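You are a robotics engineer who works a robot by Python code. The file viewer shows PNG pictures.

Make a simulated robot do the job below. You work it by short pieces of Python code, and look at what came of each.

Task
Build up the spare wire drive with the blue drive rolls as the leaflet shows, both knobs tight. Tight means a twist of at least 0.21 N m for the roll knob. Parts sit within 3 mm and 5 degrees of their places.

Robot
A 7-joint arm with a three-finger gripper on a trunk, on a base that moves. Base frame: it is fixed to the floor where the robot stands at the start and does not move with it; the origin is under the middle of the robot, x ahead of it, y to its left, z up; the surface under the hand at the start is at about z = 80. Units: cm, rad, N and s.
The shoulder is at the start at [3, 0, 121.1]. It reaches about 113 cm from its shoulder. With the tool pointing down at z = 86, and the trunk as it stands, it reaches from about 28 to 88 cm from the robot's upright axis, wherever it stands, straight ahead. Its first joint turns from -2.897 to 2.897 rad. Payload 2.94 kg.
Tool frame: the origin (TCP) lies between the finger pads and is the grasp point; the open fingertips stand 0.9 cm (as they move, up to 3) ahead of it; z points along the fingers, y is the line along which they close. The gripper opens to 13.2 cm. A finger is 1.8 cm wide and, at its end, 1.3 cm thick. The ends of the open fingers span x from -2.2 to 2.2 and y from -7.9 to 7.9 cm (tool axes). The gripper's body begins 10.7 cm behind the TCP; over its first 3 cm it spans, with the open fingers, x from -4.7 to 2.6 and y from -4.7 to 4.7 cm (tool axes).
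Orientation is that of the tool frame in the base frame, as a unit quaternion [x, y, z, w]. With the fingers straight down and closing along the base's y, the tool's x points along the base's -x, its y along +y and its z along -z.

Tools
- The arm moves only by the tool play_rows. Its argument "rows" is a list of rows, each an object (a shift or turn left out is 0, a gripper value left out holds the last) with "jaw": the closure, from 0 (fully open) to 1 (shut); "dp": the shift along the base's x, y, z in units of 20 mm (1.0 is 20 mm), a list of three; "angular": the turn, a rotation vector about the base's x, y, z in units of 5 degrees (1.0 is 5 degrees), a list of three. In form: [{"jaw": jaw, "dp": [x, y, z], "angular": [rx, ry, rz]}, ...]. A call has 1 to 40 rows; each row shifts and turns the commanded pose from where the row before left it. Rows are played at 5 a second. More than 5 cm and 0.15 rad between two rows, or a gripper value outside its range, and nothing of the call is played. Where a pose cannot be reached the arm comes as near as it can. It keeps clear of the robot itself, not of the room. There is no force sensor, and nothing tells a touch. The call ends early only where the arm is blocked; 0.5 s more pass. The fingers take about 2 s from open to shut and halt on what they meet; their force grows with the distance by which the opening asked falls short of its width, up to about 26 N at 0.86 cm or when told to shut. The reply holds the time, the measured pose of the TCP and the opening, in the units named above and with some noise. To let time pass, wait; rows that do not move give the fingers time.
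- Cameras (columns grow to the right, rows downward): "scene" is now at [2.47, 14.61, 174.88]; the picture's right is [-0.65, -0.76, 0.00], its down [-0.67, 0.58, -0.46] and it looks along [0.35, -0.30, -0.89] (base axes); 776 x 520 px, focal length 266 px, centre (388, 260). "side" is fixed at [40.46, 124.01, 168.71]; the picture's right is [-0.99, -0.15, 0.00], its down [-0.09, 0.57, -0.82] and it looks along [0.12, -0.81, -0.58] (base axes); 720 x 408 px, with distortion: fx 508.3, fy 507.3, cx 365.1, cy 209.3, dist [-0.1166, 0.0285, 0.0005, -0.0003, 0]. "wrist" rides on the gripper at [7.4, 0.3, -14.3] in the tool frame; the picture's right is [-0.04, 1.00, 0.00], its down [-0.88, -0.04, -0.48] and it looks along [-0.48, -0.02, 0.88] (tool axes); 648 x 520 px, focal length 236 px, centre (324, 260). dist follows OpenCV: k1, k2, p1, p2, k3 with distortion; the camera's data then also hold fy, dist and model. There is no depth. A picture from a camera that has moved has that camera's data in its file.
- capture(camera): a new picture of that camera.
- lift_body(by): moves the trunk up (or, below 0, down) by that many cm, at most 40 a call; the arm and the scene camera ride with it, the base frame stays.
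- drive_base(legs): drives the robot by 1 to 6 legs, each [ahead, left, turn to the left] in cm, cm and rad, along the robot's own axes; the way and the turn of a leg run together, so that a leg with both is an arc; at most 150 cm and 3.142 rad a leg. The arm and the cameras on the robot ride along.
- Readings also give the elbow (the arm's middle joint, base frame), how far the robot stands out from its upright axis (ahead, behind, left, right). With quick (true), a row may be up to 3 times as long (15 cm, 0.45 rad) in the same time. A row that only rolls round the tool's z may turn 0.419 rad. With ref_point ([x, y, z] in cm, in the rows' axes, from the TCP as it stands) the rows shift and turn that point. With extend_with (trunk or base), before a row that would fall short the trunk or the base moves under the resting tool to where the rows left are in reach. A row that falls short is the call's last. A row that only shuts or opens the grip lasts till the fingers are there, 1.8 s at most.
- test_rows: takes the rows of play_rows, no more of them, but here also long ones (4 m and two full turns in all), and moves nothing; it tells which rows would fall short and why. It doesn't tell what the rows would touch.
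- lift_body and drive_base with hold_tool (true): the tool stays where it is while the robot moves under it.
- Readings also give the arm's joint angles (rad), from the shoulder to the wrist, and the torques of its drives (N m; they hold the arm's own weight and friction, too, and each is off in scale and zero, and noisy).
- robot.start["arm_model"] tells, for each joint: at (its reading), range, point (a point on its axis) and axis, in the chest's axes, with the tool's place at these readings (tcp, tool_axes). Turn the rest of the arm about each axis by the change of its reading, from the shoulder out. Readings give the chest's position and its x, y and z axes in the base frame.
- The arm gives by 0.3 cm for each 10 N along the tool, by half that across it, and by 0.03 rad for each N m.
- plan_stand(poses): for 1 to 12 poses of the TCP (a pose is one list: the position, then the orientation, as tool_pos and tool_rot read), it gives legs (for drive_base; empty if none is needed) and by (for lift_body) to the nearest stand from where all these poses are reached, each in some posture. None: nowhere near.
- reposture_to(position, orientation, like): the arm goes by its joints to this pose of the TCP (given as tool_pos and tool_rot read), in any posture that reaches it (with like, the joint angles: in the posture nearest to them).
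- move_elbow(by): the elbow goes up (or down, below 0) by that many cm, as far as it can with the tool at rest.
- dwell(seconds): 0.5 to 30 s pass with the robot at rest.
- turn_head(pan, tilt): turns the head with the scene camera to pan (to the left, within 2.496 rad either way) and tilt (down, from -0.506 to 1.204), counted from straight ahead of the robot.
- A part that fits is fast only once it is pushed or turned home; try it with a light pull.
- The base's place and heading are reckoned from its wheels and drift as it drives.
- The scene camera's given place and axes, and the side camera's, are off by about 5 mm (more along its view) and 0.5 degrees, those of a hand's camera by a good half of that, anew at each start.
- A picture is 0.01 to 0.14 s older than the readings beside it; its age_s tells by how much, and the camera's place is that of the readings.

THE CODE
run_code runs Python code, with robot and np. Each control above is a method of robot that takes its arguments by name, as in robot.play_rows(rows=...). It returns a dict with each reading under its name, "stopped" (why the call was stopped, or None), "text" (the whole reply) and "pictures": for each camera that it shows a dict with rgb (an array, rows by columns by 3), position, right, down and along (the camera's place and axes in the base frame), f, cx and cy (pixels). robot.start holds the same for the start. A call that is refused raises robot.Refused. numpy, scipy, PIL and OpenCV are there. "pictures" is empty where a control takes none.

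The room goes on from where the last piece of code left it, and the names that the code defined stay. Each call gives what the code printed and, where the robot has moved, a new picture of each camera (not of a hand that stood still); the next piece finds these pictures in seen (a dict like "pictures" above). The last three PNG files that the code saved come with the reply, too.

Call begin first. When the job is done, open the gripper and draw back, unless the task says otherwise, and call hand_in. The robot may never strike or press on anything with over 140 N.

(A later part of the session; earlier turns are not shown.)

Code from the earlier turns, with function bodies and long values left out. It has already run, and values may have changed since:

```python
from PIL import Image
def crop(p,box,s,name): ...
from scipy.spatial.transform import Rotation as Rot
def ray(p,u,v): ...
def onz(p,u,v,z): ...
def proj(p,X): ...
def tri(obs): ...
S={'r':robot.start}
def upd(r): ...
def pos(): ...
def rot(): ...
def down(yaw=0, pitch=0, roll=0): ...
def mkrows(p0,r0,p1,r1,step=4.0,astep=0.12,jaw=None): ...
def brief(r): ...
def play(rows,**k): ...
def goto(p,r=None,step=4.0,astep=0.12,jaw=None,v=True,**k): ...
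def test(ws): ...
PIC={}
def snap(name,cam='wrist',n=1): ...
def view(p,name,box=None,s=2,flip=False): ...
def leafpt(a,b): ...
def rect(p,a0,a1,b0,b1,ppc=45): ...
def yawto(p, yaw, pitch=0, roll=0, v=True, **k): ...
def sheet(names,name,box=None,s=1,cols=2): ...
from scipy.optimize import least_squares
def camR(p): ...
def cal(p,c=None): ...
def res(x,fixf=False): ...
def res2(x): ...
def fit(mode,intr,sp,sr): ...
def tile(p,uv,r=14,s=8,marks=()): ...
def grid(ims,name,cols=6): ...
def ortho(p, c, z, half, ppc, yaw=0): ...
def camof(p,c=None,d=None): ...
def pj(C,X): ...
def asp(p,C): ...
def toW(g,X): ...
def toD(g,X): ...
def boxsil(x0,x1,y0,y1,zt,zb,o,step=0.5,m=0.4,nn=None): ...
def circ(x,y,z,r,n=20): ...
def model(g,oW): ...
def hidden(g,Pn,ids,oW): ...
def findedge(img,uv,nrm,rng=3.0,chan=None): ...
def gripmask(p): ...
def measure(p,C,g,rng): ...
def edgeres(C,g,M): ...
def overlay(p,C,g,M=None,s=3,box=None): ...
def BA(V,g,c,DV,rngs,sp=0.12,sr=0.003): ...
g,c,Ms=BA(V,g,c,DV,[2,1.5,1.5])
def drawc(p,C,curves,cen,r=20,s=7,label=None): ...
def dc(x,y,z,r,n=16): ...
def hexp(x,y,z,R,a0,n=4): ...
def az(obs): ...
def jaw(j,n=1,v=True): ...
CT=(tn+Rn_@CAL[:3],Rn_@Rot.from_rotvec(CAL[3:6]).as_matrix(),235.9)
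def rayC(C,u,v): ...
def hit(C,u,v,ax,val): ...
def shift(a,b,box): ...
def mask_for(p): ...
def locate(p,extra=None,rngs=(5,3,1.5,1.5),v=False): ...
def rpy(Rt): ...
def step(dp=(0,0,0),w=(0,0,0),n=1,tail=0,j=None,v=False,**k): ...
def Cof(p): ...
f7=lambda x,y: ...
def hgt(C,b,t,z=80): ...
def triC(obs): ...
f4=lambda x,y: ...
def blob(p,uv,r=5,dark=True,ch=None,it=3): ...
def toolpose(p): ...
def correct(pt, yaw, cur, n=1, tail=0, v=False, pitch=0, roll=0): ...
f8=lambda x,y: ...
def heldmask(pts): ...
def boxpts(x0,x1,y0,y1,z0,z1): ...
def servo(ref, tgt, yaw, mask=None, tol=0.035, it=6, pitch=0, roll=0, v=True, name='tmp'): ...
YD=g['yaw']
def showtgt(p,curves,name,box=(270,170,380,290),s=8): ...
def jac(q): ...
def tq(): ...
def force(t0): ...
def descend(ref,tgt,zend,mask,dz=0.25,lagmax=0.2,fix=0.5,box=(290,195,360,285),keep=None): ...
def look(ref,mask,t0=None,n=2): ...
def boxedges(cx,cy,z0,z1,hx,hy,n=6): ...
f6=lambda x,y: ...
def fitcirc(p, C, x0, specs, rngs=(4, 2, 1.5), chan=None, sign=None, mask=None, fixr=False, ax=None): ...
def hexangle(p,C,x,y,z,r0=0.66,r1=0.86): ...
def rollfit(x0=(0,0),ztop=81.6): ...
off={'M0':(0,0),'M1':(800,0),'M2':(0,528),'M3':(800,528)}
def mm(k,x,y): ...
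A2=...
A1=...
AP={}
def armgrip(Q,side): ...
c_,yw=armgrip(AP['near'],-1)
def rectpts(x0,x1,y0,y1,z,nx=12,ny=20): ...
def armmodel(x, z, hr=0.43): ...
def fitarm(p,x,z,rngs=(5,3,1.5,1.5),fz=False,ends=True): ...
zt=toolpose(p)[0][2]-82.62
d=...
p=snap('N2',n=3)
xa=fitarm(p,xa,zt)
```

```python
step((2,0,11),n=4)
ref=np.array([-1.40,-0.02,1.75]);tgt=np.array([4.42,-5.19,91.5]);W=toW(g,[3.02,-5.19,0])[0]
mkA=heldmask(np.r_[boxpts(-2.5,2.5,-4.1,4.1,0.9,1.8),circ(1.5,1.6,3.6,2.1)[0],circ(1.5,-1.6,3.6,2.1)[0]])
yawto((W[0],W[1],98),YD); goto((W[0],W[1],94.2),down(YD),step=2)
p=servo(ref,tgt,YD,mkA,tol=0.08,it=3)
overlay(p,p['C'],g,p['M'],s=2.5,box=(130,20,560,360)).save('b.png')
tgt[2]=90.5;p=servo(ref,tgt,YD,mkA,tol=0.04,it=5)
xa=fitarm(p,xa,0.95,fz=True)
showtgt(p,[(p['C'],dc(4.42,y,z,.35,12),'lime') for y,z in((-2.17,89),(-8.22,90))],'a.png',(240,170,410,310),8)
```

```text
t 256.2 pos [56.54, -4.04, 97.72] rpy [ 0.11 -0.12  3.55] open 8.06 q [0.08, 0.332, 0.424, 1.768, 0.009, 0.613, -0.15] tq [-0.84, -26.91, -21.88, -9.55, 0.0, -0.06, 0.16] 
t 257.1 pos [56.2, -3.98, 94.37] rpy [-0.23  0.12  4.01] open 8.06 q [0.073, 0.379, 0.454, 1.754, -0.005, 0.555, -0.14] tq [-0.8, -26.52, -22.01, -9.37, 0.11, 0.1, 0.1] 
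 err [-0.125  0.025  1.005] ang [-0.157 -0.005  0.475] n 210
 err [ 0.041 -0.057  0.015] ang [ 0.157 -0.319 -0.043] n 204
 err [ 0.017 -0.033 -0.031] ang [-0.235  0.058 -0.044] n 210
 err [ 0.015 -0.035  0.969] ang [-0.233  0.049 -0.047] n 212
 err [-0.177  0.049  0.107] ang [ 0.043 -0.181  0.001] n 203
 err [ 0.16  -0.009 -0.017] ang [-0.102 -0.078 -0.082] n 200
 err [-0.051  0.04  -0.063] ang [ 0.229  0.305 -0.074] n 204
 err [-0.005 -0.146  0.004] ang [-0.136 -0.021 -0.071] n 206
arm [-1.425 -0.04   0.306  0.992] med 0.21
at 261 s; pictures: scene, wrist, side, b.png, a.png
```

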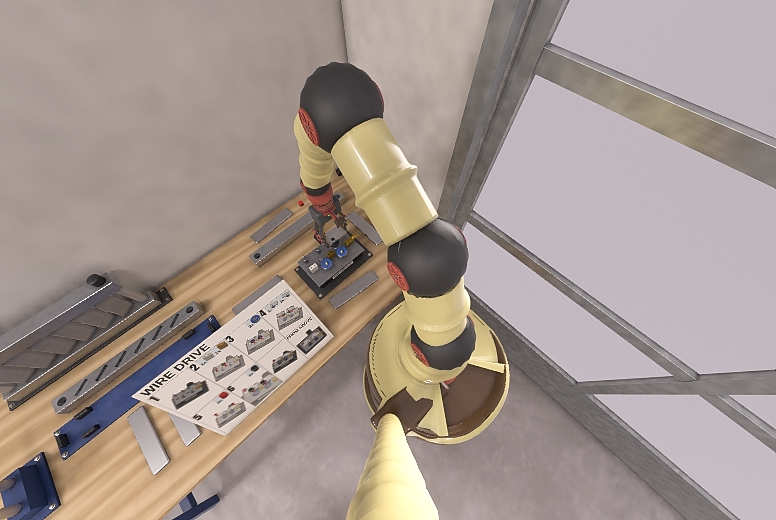

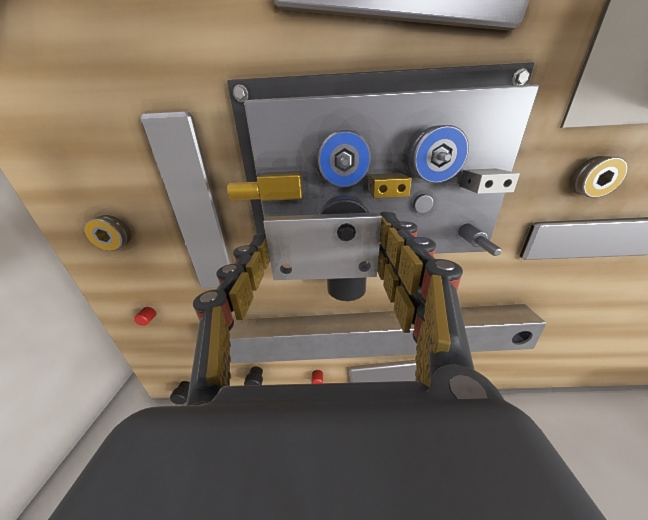

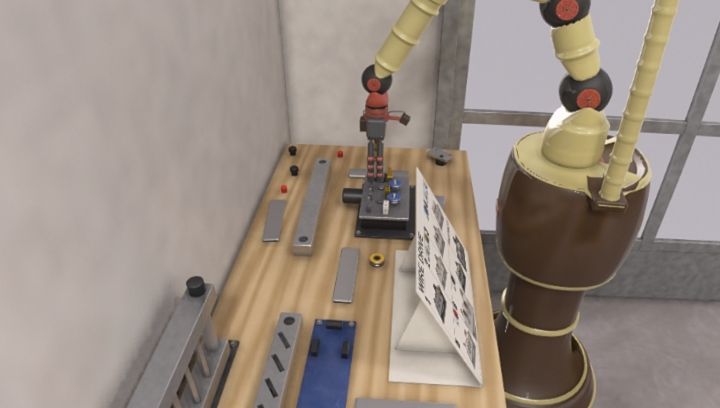

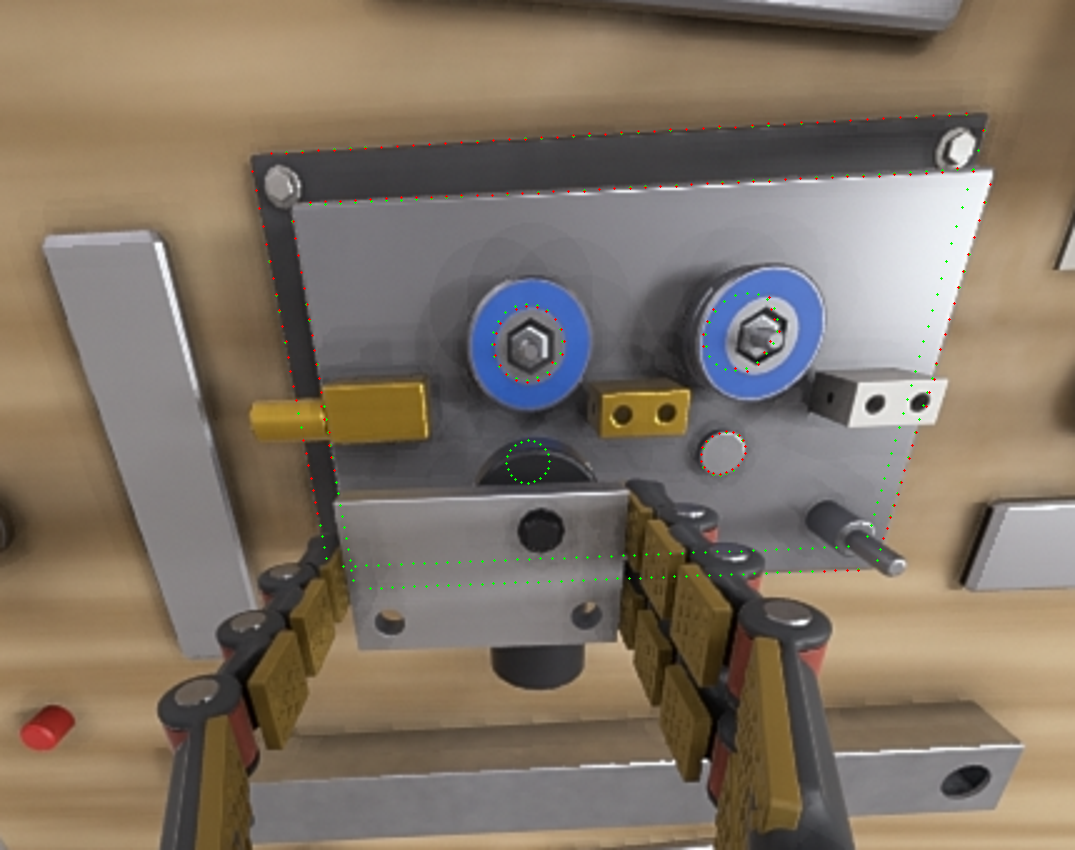

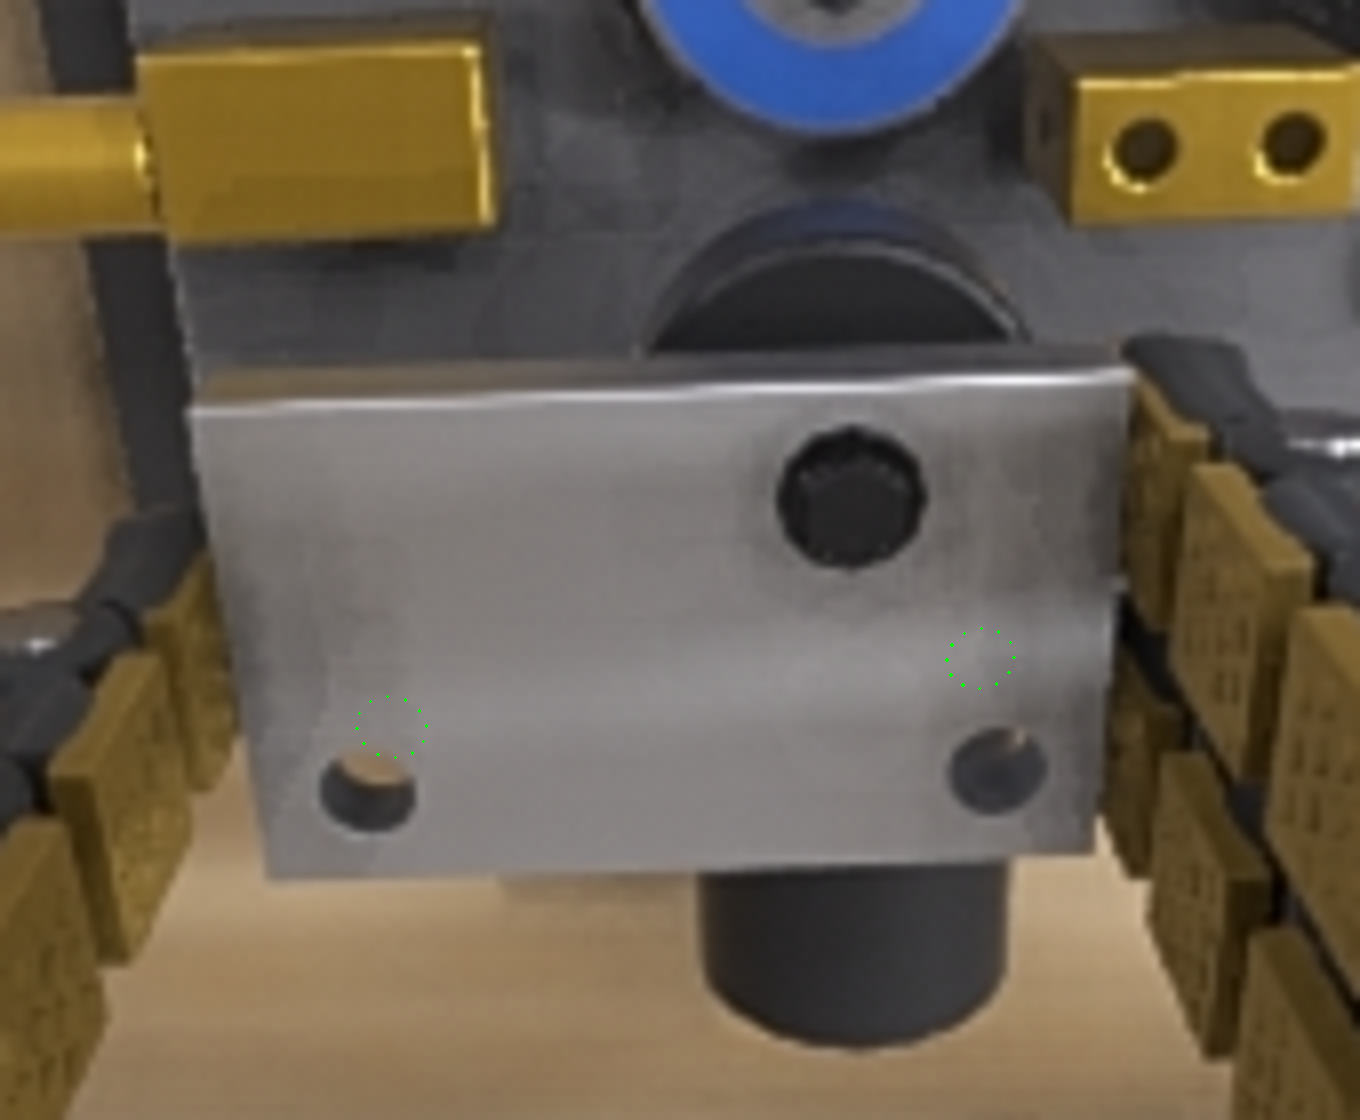

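```python
DROP={4,5}
_hid=hidden
def hidden(g,Pn,ids,oW): return _hid(g,Pn,ids,oW)|np.isin(ids,list(DROP))
def servo(ref,tgt,yaw,mask=None,tol=0.04,it=6,pitch=0,roll=0,v=True,name='tmp',atol=0.45):
    Rw=down(yaw,pitch,roll)
    for i in range(it):
        p=snap(name,n=2);o,Rt=locate(p,mask);X=o+Rt@np.array(ref);e=toD(g,X)[0]-tgt;ea=np.degrees((Rot.from_matrix(Rt)*Rw.inv()).as_rotvec())
        if v: print(' err',e,'ang',ea,'n',len(p['M'][0]))
        if (np.hypot(*e[:2])<tol and abs(e[2])<0.12 and np.abs(ea).max()<atol) or i==it-1: break
        dp=toW(g,np.array(tgt,float))[0]-X;dp=np.where(np.abs(dp)>0.25,dp,dp*0.65)
        w=np.where(np.abs(ea)>atol,-ea*0.7,0);dp=dp-np.cross(np.radians(w),Rt@np.array(ref))
        n=int(np.ceil(np.linalg.norm(dp)/1.5));step(dp,w,max(1,n),tail=1)
    S['yaw']=yaw
    return p
ref=np.array([-1.41,-0.02,1.75])
p=servo(ref,tgt,YD,mkA,tol=0.04,it=6)
p,zc=descend(ref,tgt,87.0,mkA,dz=0.25,lagmax=0.25,box=(255,195,395,295))
```

```text
err [ 0.011 -0.145 -0.002] ang [-0.139  0.008 -0.068] n 176
 err [ 0.02  -0.004  0.027] ang [-0.154  0.024 -0.094] n 176
cmd 90.27 z 90.32 lag 0.05 xy [-0.066  0.047] rpy [-0.167  0.037  3.513] F [-1.7  1.4  1.5] open 8.06
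cmd 90.02 z 90.06 lag 0.03 xy [-0.08   0.022] rpy [-0.167  0.151  3.431] F [-3.6 -0.3  1.5] open 8.06
cmd 89.77 z 89.82 lag 0.04 xy [-0.074  0.045] rpy [-0.241  0.128  3.32 ] F [-3.5 -1.   0.3] open 8.06
cmd 89.52 z 89.58 lag 0.06 xy [-0.078  0.032] rpy [-0.201  0.104  3.424] F [-3.8 -0.5  1.2] open 8.06
cmd 89.27 z 89.36 lag 0.09 xy [-0.087 -0.045] rpy [-0.119  0.09   3.502] F [-4.4  0.7  1.9] open 8.06
cmd 89.02 z 88.96 lag -0.06 xy [-0.109  0.002] rpy [-0.076  0.26   3.815] F [-4.9 -0.6  1.6] open 8.06
cmd 88.77 z 88.79 lag 0.02 xy [-0.118  0.011] rpy [-0.099  0.252  3.828] F [-7.9  0.   2.7] open 8.06
cmd 88.52 z 88.51 lag -0.01 xy [-0.119  0.007] rpy [-0.091  0.216  3.87 ] F [-8.6 -0.3  2. ] open 8.06
cmd 88.27 z 88.26 lag -0.01 xy [-0.122 -0.018] rpy [-0.073  0.359  3.872] F [-11.9  -0.6   3.7] open 8.06
cmd 88.02 z 87.97 lag -0.05 xy [-0.106 -0.025] rpy [-0.055  0.342  3.857] F [-11.6  -0.7   2.8] open 8.06
cmd 87.77 z 87.98 lag 0.20 xy [-0.107 -0.025] rpy [-0.059  0.223  3.837] F [-13.1  -0.1   9. ] open 8.06
cmd 87.52 z 87.96 lag 0.44 xy [-0.099 -0.032] rpy [-0.044  0.424  3.756] F [-16.4  -2.   14.8] open 8.06
at 269 s; pictures: scene, wrist, side
```

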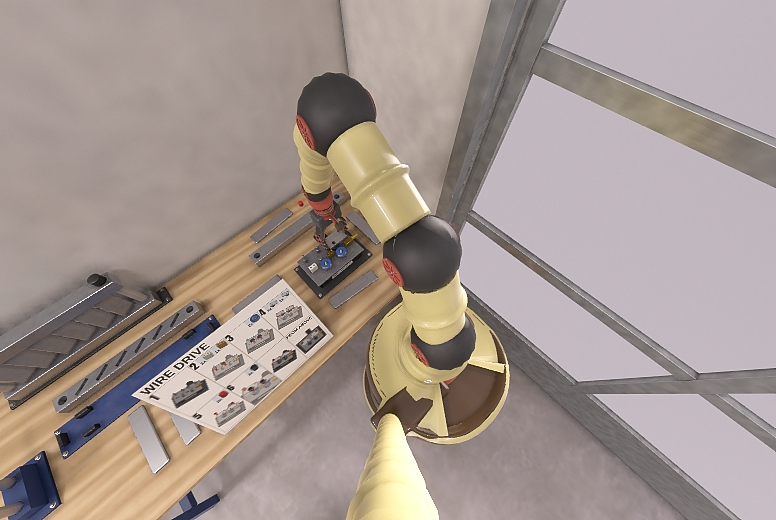

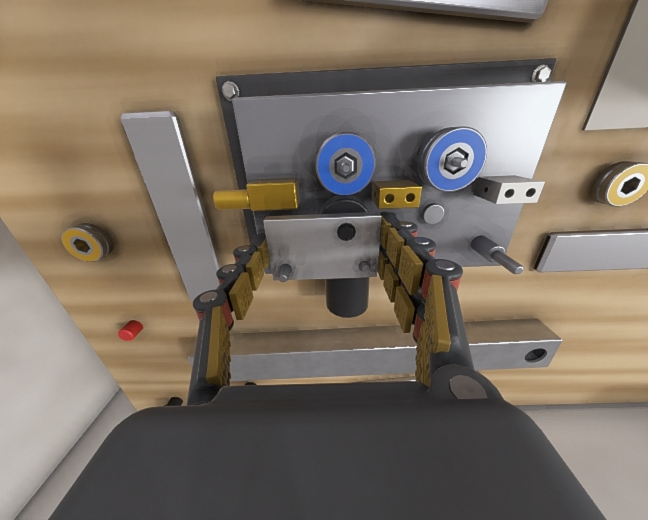

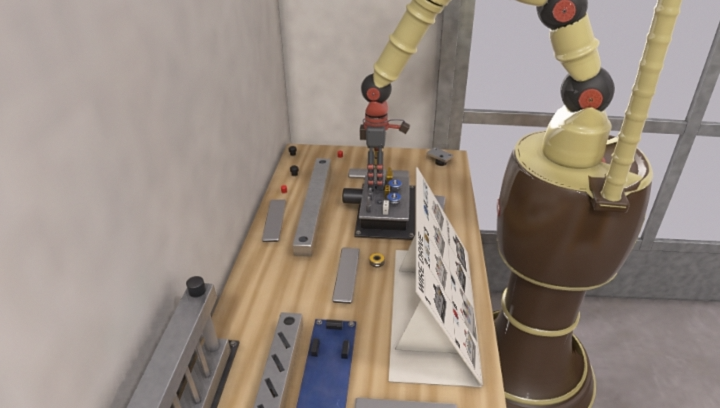

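```python
t0=tq()
step((-0.45,0,0.3),tail=2);look(ref,mkA,t0)
step((0,0,-0.4),tail=2);look(ref,mkA,t0)
step((0,0,0.45),tail=2);p=look(ref,mkA,t0)
fitarm(p,xa,0.95,fz=True)
showtgt(p,[(p['C'],dc(4.42,y,z,.35,12),'lime') for y,z in((-2.17,89),(-8.22,90))],'a.png',(240,170,410,310),8)
```

```text
ref [ 4.319 -5.222 87.957] rpy [-0.05   0.317  3.733] read [56.24 -3.91 89.71] F [10.1  0.2 -8.6] open 8.06
ref [ 4.317 -5.224 87.956] rpy [-0.046  0.305  3.724] read [56.24 -3.91 89.71] F [7.1 2.6 0.5] open 8.06
ref [ 4.318 -5.224 87.956] rpy [-0.043  0.311  3.731] read [56.24 -3.91 89.71] F [ 9.4  2.4 -8.9] open 8.06
arm [-1.414 -0.042  0.014  0.975] med 0.22
at 271 s; pictures: scene, wrist, side, a.png
```

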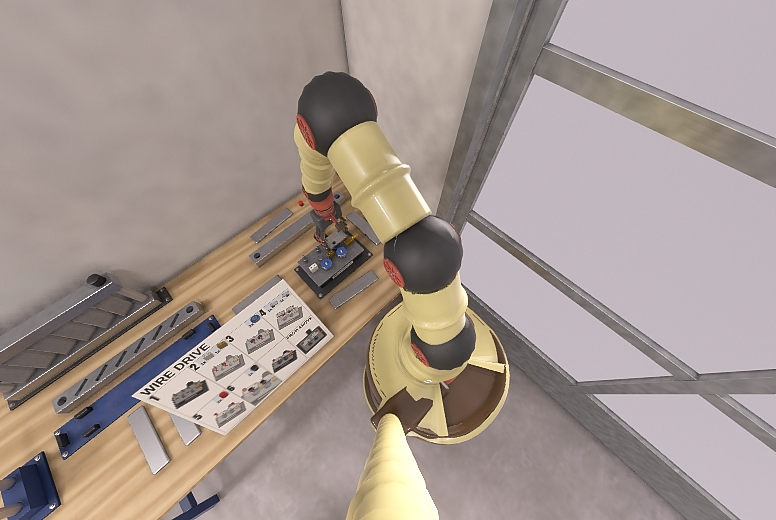

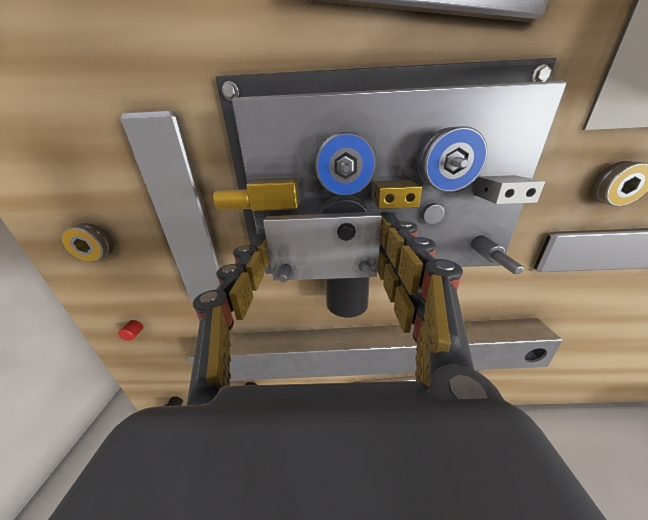

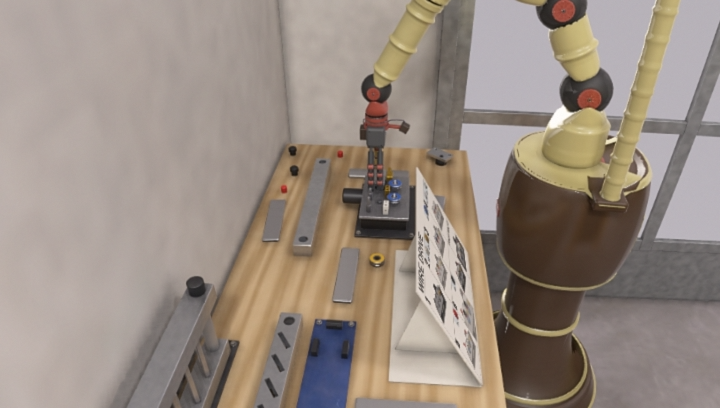

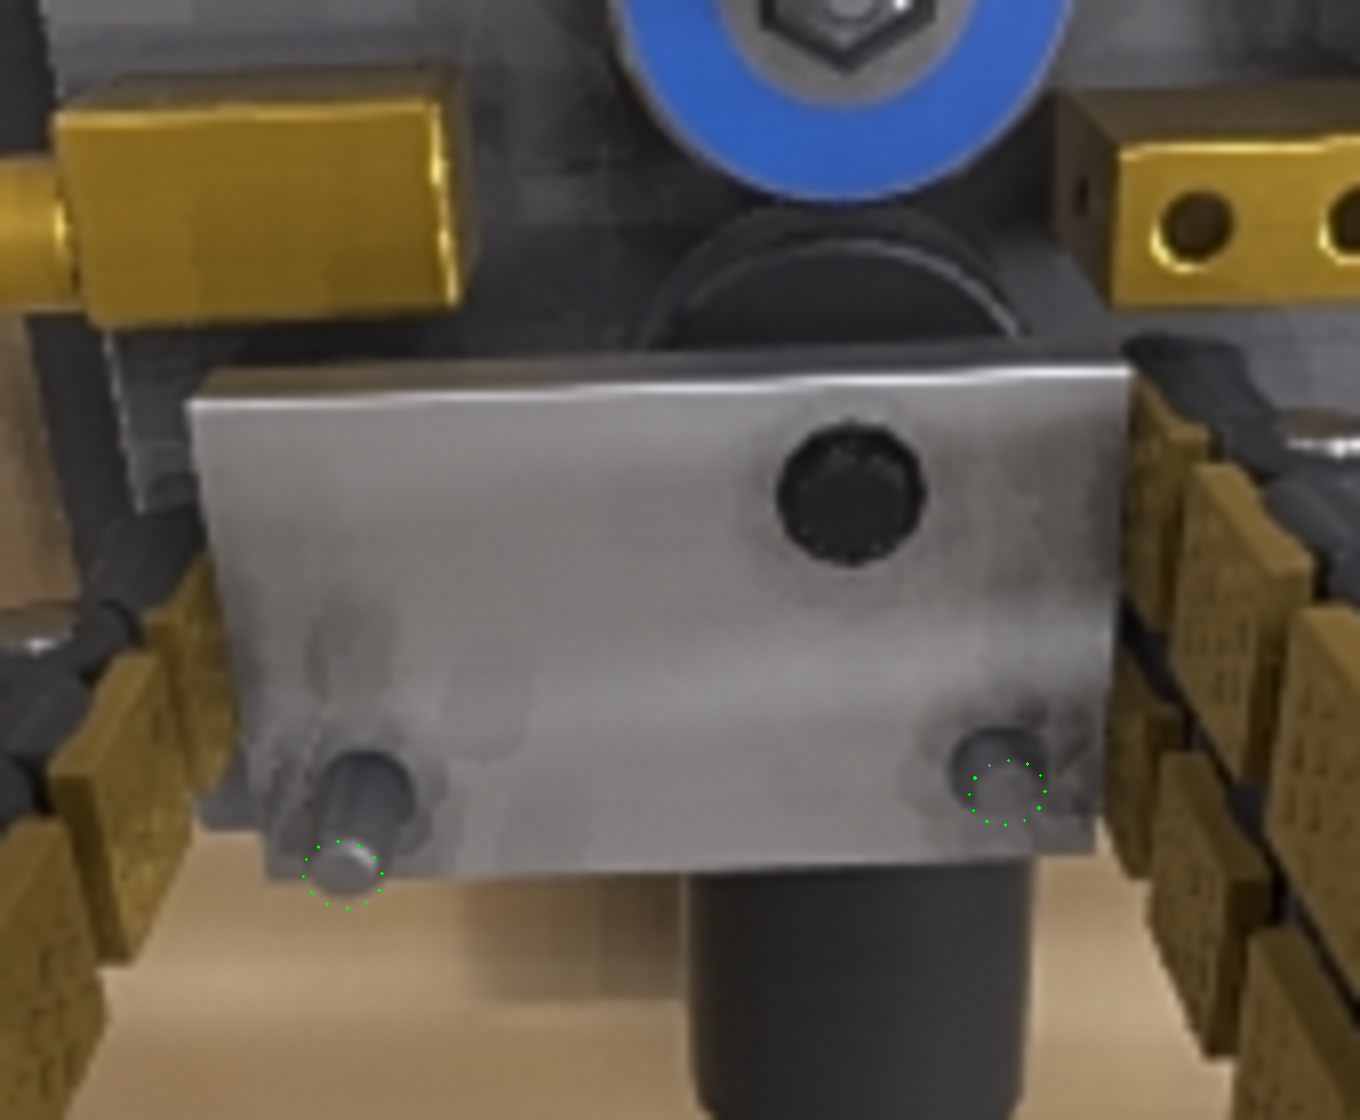

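```python
step((-0.15,-0.03,0.1),tail=1); jaw(0.32,1); step((0,0,7),n=3,tail=1,v=True); p=snap('A2',n=2)
c_,yw=armgrip(AP['corner'],1);print(c_,yw)
yawto((44,-22,98),-60,jaw=0.25); yawto((c_[0],c_[1],93),yw); yawto((c_[0],c_[1],87),yw,step=2.5); step(tail=1); p=snap('N3',n=3)
zt=toolpose(p)[0][2]-82.62
xa=fitarm(p,(-1.45,0,0),zt);fitarm(p,xa,zt,fz=True)
showtgt(p,[(CT,armmodel(xa,xa[3])[0],'lime')],'a.png',(245,160,405,290),6)
view(PIC['A2'],'b.png',(220,90,500,290),4,True)
```

```text
t 272.3 pos [56.41, -3.94, 89.79] rpy [0.24 0.34 3.78] open 8.99 q [0.077, 0.45, 0.49, 1.717, 0.007, 0.485, -0.148] tq [-0.63, -27.21, -20.62, -7.56, 0.09, 0.01, 0.09] 
t 273.7 pos [56.29, -4.13, 96.72] rpy [0.24 0.34 3.78] open 8.99 q [0.079, 0.34, 0.442, 1.756, 0.005, 0.606, -0.148] tq [-1.01, -25.66, -20.54, -8.74, -0.01, -0.06, 0.16] 
[ 37.72  -31.957] -124.20856251799472
t 277.0 pos [43.93, -21.68, 98.14] rpy [ -0.47   0.13 -60.1 ] open 9.9 q [0.489, 0.192, 0.494, 1.929, -0.007, 0.529, 0.567] tq [-0.86, -21.82, -19.24, -8.04, -0.02, -0.11, 0.12] 
t 279.6 pos [37.72, -32.1, 92.94] rpy [  -0.01   -0.51 -124.31] open 9.9 q [0.745, 0.267, 0.541, 1.878, -0.016, 0.452, 1.44] tq [-0.93, -23.07, -19.32, -7.38, -0.04, -0.22, 0.13] 
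t 280.8 pos [37.81, -31.96, 86.98] rpy [   0.      0.   -124.21] open 9.9 q [0.745, 0.37, 0.597, 1.827, 0.003, 0.344, 1.421] tq [-0.54, -24.25, -19.14, -6.23, 0.09, -0.2, 0.1] 
arm [-1.352 -0.058  0.236  4.287] med 0.14
arm [-1.314 -0.048  0.216  4.212] med 0.12
at 281 s; pictures: scene, wrist, side, a.png, b.png
```

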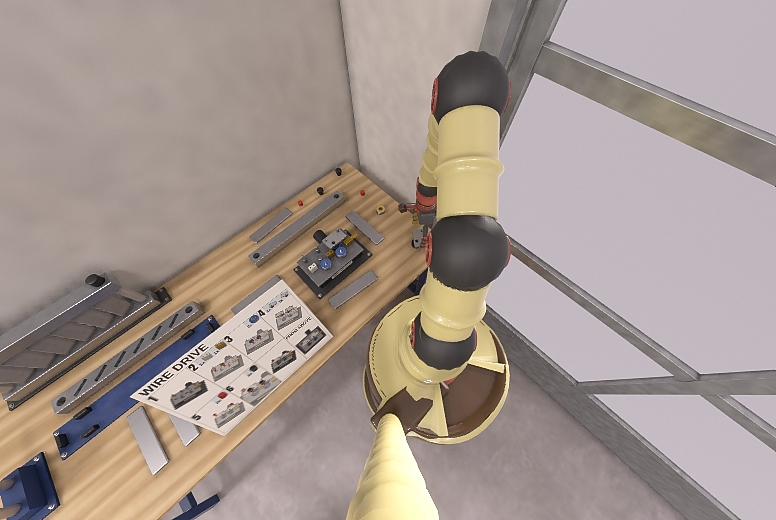

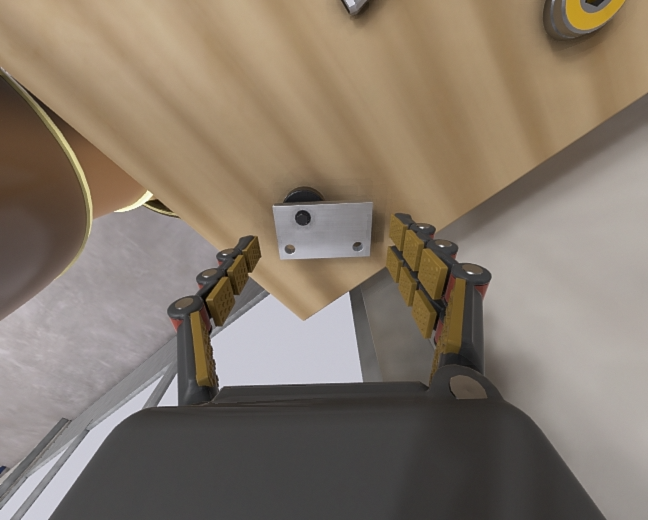

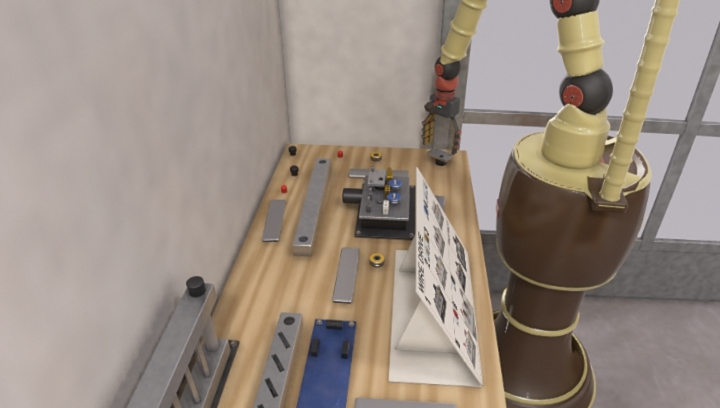

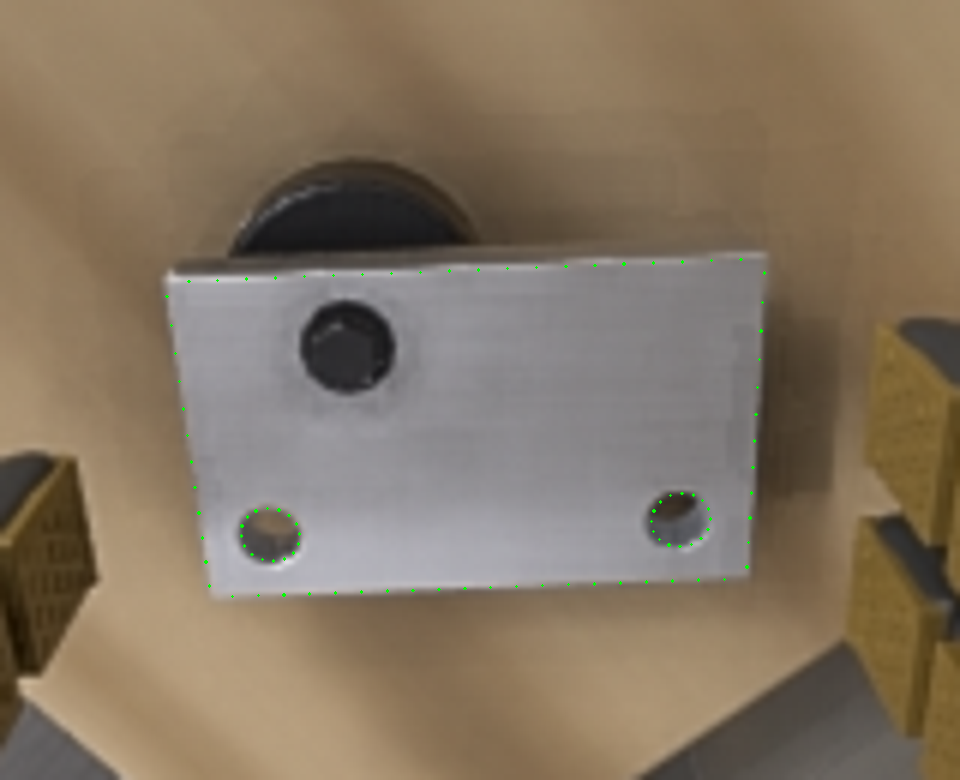

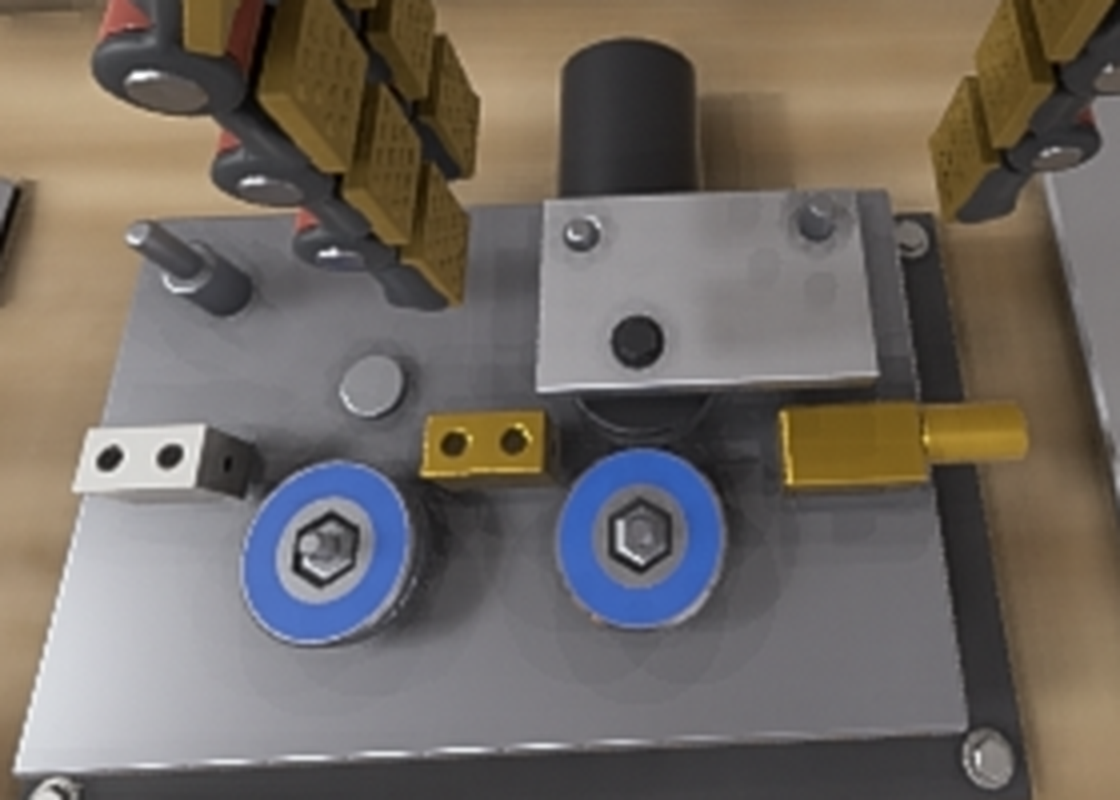

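```python
d=rot().apply([xa[0]+1.42,xa[1],0]); step((d[0],d[1],83.55-toolpose(p)[0][2]),n=4,tail=1,v=True)
p=snap('N4',n=3);zt=toolpose(p)[0][2]-82.62;print(zt)
xa=fitarm(p,(-1.4,0,0),zt);xb=fitarm(p,xa,zt,fz=True);zt=(zt+xb[3])/2
if abs(xa[1])>0.06:
    d=rot().apply([0,xa[1],0]); step((d[0],d[1],0),tail=1)
jaw(0.35,0,v=False);jaw(0.40,0);jaw(0.7,2)
step((0,0,3),n=3,tail=1,v=True)
p=snap('N5',n=3);xa=fitarm(p,xa,zt);xb=fitarm(p,xa,zt,fz=True)
showtgt(p,[(CT,armmodel(xa,xa[3])[0],'lime')],'a.png',(240,170,410,310),7)
```

```text
t 282.7 pos [37.7, -32.03, 83.51] rpy [  -0.1     0.05 -124.21] open 9.9 q [0.745, 0.433, 0.625, 1.791, 0.003, 0.29, 1.419] tq [-0.72, -24.67, -18.78, -5.72, 0.02, -0.21, 0.08] 
0.8736437978756726
arm [-1.315 -0.038  0.162  0.873] med 0.16
arm [-1.282 -0.031  0.145  0.82 ] med 0.12
t 284.9 pos [37.7, -32.05, 83.54] rpy [   0.2    -0.11 -124.21] open 8.07 q [0.745, 0.431, 0.627, 1.792, 0.003, 0.284, 1.419] tq [-0.84, -24.91, -19.55, -6.12, -0.05, -0.26, 0.13] 
t 286.3 pos [37.72, -32.07, 83.54] rpy [   0.      0.   -124.21] open 8.07 q [0.747, 0.433, 0.625, 1.791, 0.005, 0.29, 1.417] tq [-0.72, -24.13, -18.57, -5.54, 0.01, -0.34, 0.11] 
t 287.3 pos [37.83, -31.89, 86.72] rpy [   0.15    0.05 -124.21] open 8.07 q [0.745, 0.372, 0.604, 1.824, 0.002, 0.337, 1.422] tq [-0.49, -24.67, -20.44, -6.75, -0.04, -0.04, 0.09] 
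arm [-1.263 -0.055 -0.04   0.847] med 0.16
arm [-1.282 -0.058 -0.021  0.877] med 0.17
at 287 s; pictures: scene, wrist, side, a.png
```

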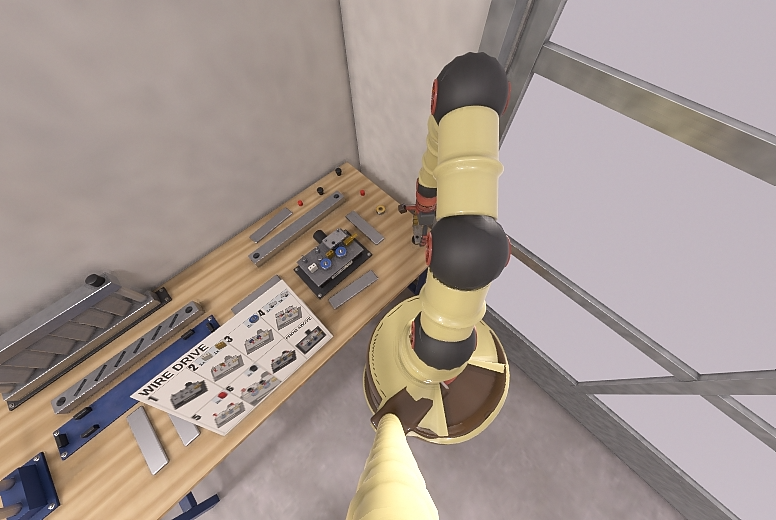

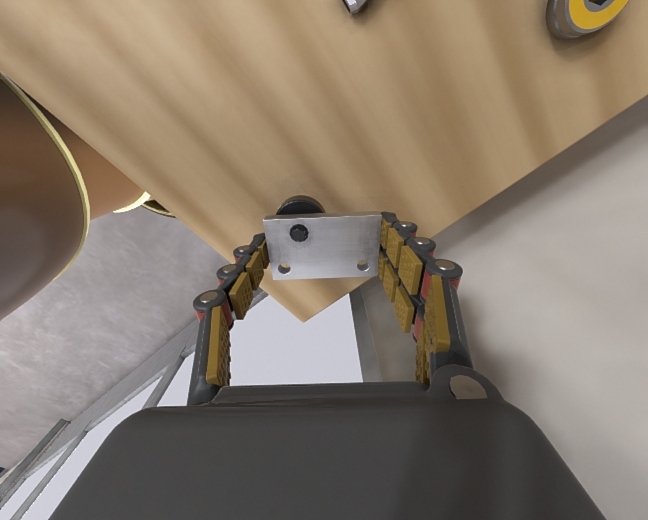

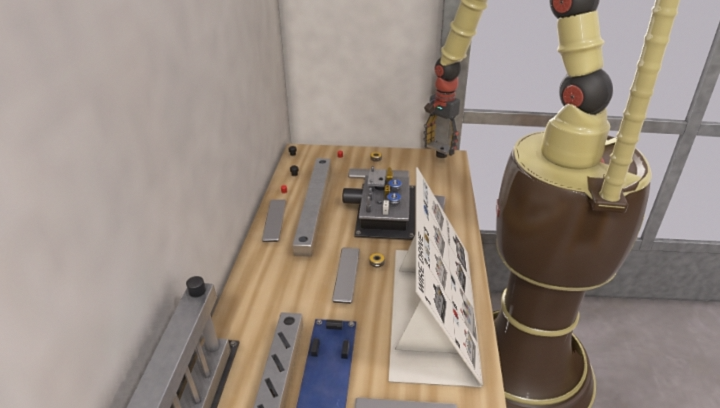

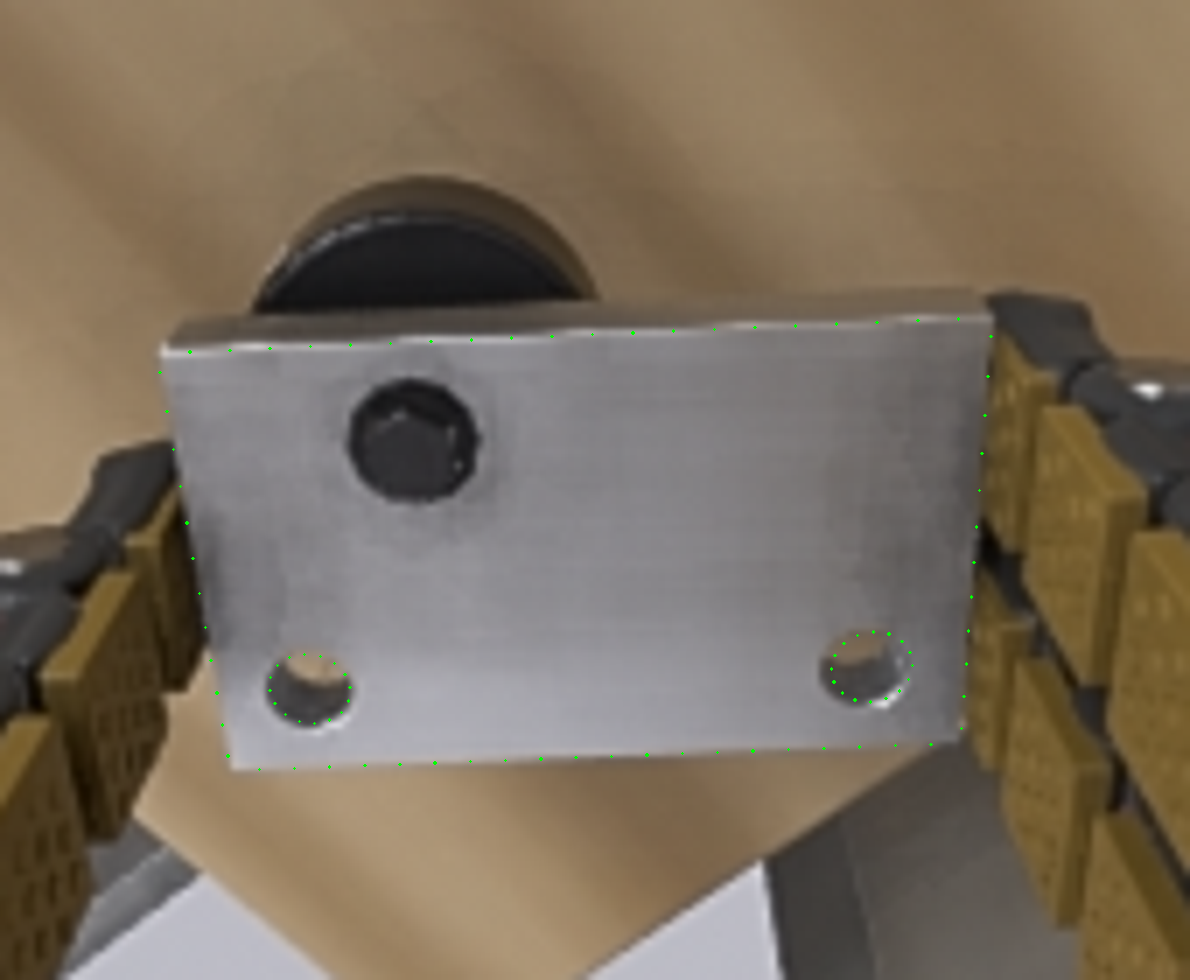

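```python
def descend(ref,tgt,zend,mask,dz=0.25,lagmax=0.2,fix=0.5,zfix=0,box=(290,195,360,285),sc=4,hook=None):
    p=snap('tmp',n=2);o,Rt=locate(p,mask);x=toD(g,o+Rt@ref)[0];zc=x[2];t0=tq();ims=[];S['t0']=t0
    while zc>zend+1e-3:
        d=min(dz,zc-zend);e=x[:2]-tgt[:2];e=Rot.from_euler('z',YD,degrees=True).apply([e[0],e[1],0])*(fix if x[2]>zfix else 0)
        r=step((-e[0],-e[1],-d),tail=1);zc-=d
        p=snap('tmp',n=1);o,Rt=locate(p,mask);x=toD(g,o+Rt@ref)[0]
        print('cmd %.2f z %.2f lag %.2f'%(zc,x[2],x[2]-zc),'xy',x[:2]-tgt[:2],'rpy',rpy(Rt),'F',force(t0).round(1),'open',r['opening'],hook(p) if hook else '')
        ims.append(Image.fromarray(p['rgb']).crop(box).resize((int((box[2]-box[0])*sc),int((box[3]-box[1])*sc)),Image.BICUBIC))
        if x[2]-zc>lagmax or r['stopped']: break
    grid(ims[-10:],'d.png',5);return p,zc
step((1,2,11),n=4)
ref=np.array([-1.28,-0.08,1.67]);tgt=np.array([4.36,5.24,91.5]);W=toW(g,[3.08,5.3,0])[0]
yawto((50,-10,99),-60); yawto((W[0],W[1],98),YD); goto((W[0],W[1],94.2),down(YD),step=2)
p=servo(ref,tgt,YD,mkA,tol=0.08,it=3)
tgt[2]=90.6;p=servo(ref,tgt,YD,mkA,tol=0.04,it=6)
p,zc=descend(ref,tgt,87.0,mkA,dz=0.3,lagmax=0.25,zfix=90.0,box=(255,195,395,295),sc=2.2)
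```

```text
t 291.5 pos [50.42, -10.22, 98.81] rpy [ -0.2   -0.11 -59.75] open 8.07 q [0.213, 0.188, 0.497, 1.866, -0.002, 0.586, 0.833] tq [-0.96, -23.47, -21.22, -9.25, -0.04, 0.02, 0.14] 
t 294.1 pos [55.46, 6.52, 97.99] rpy [0.25 0.57 3.55] open 8.07 q [-0.119, 0.286, 0.478, 1.744, 0.012, 0.639, 0.047] tq [-1.06, -26.14, -22.08, -9.86, 0.0, -0.07, 0.14] 
t 295.0 pos [55.98, 6.64, 94.41] rpy [-0.01 -0.34  3.44] open 8.07 q [-0.124, 0.333, 0.511, 1.73, -0.003, 0.555, 0.066] tq [-1.23, -26.51, -21.89, -8.96, 0.02, 0.03, 0.11] 
 err [0.3   0.087 1.087] ang [ 0.038 -0.072 -0.199] n 167
 err [-0.117  0.03  -0.026] ang [ 0.035 -0.06  -0.178] n 148
 err [ 0.035  0.05  -0.07 ] ang [-0.059  0.049 -0.178] n 153
 err [0.034 0.05  0.833] ang [-0.064  0.04  -0.179] n 152
 err [-0.07  -0.044  0.012] ang [-0.154 -0.037 -0.129] n 149
 err [-0.048 -0.078  0.029] ang [-0.08  -0.064 -0.147] n 150
 err [0.098 0.027 0.016] ang [-0.054  0.031 -0.146] n 149
 err [-0.011  0.025 -0.018] ang [-0.04  -0.026 -0.177] n 149
cmd 90.29 z 90.30 lag 0.02 xy [-0.009 -0.011] rpy [-0.023 -0.024  3.481] F [-0.3  0.1  0.7] open 8.07 
cmd 89.99 z 89.94 lag -0.04 xy [ 0.045 -0.001] rpy [-0.127  0.057  3.5  ] F [ 0.5 -0.2 -0.7] open 8.07 
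cmd 89.69 z 89.62 lag -0.07 xy [ 0.044 -0.075] rpy [0.05  0.053 3.435] F [0.3 0.1 0. ] open 8.07 
cmd 89.39 z 89.36 lag -0.03 xy [0.004 0.017] rpy [-0.012  0.101  3.409] F [ 0.3 -0.3 -0.2] open 8.07 
cmd 89.09 z 89.04 lag -0.05 xy [0.042 0.012] rpy [-0.114  0.103  3.443] F [ 0.  -0.2 -0.2] open 8.07 
cmd 88.79 z 88.84 lag 0.06 xy [-0.   -0.08] rpy [0.091 0.089 3.417] F [ 0.2  0.1 -0.1] open 8.07 
cmd 88.49 z 88.51 lag 0.03 xy [ 0.038 -0.047] rpy [-0.076  0.088  3.452] F [ 0.3 -0.2 -0.2] open 8.07 
cmd 88.19 z 88.19 lag -0.00 xy [ 0.001 -0.052] rpy [-0.033  0.11   3.428] F [ 0.5  0.  -0.1] open 8.07 
cmd 87.89 z 87.92 lag 0.03 xy [ 0.039 -0.031] rpy [-0.025  0.074  3.481] F [ 0.3 -0.6  0.1] open 8.07 
cmd 87.59 z 87.92 lag 0.33 xy [ 0.051 -0.052] rpy [ 0.186 -0.024  3.5  ] F [-1.3 -0.9  5.4] open 8.07
at 305 s; pictures: scene, wrist, side, d.png
```

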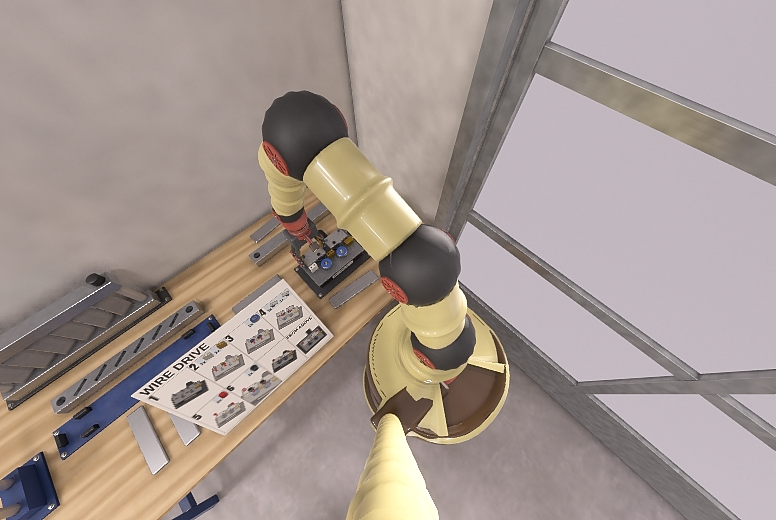

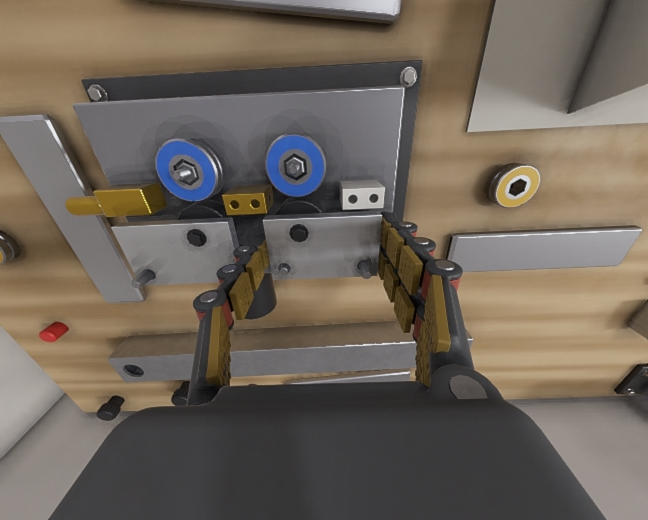

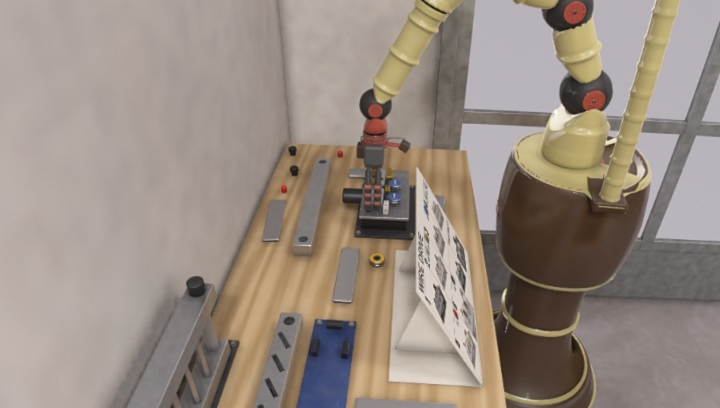

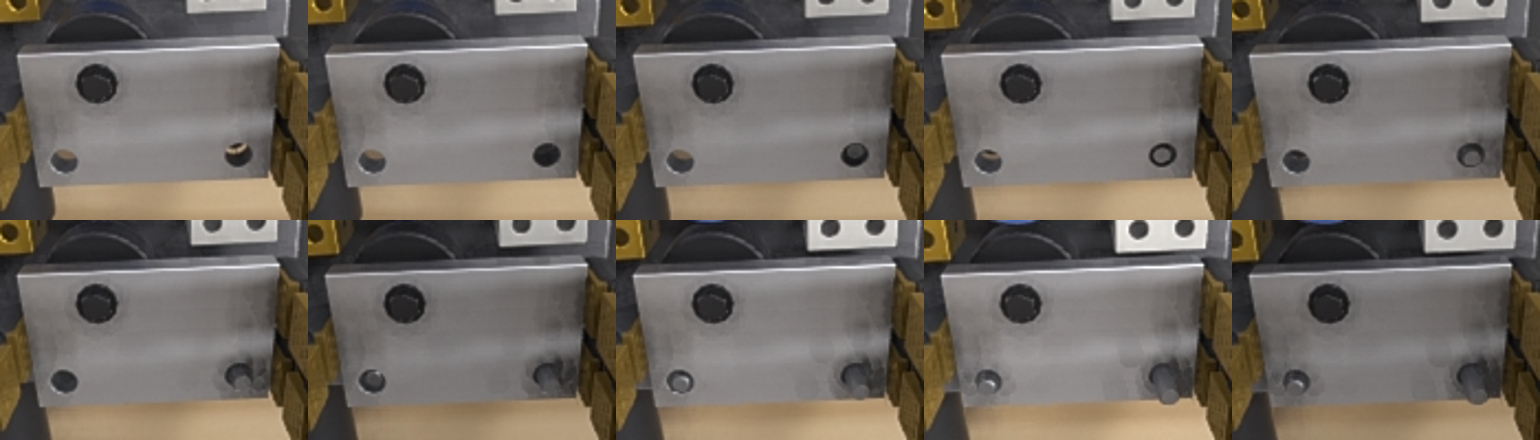

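```python
step((0,0,-0.2),tail=1);look(ref,mkA,S['t0']);step((0,0,0.45),tail=1);look(ref,mkA,S['t0'])
jaw(0.33,1); step((0,0,8),n=4,tail=1,v=True); p=snap('A3',n=2); view(p,'b.png',(170,90,450,290),4,True)
yawto((66,-20,98),0,jaw=0.68); yawto((72.6,-29.3,88),0); step(tail=1); p=snap('K0',n=3); view(p,'a.png',(270,160,380,270),8)
```

```text
ref [ 4.405  5.194 87.887] rpy [ 0.248 -0.128  3.531] read [55.74  6.53 89.69] F [-2.4  0.2 11.5] open 8.07
ref [ 4.399  5.188 87.891] rpy [0.132 0.013 3.435] read [55.74  6.53 89.7 ] F [ 0.8 -0.2  3.1] open 8.07
t 307.0 pos [55.55, 6.4, 89.57] rpy [-0.12 -0.34  3.44] open 8.79 q [-0.122, 0.403, 0.552, 1.702, -0.003, 0.475, 0.065] tq [-0.86, -26.11, -20.87, -7.96, 0.02, -0.01, 0.13] 
t 308.6 pos [55.69, 6.44, 97.65] rpy [-0.12 -0.34  3.44] open 8.79 q [-0.122, 0.281, 0.492, 1.745, -0.002, 0.614, 0.065] tq [-0.87, -24.92, -20.82, -8.99, 0.04, -0.1, 0.12] 
t 311.4 pos [65.94, -19.99, 98.07] rpy [ 0.23 -0.    0.23] open 4.29 q [0.311, 0.557, 0.377, 1.382, 0.009, 0.822, -0.318] tq [-0.78, -32.36, -23.83, -10.96, -0.01, -0.05, 0.14] 
t 313.3 pos [72.64, -29.38, 87.68] rpy [-0.34  0.34  0.11] open 4.29 q [0.4, 0.934, 0.297, 1.028, -0.005, 0.88, -0.396] tq [-0.57, -37.92, -25.93, -11.98, 0.11, 0.02, 0.07]
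at 315 s; pictures: scene, wrist, side, b.png, a.png
```

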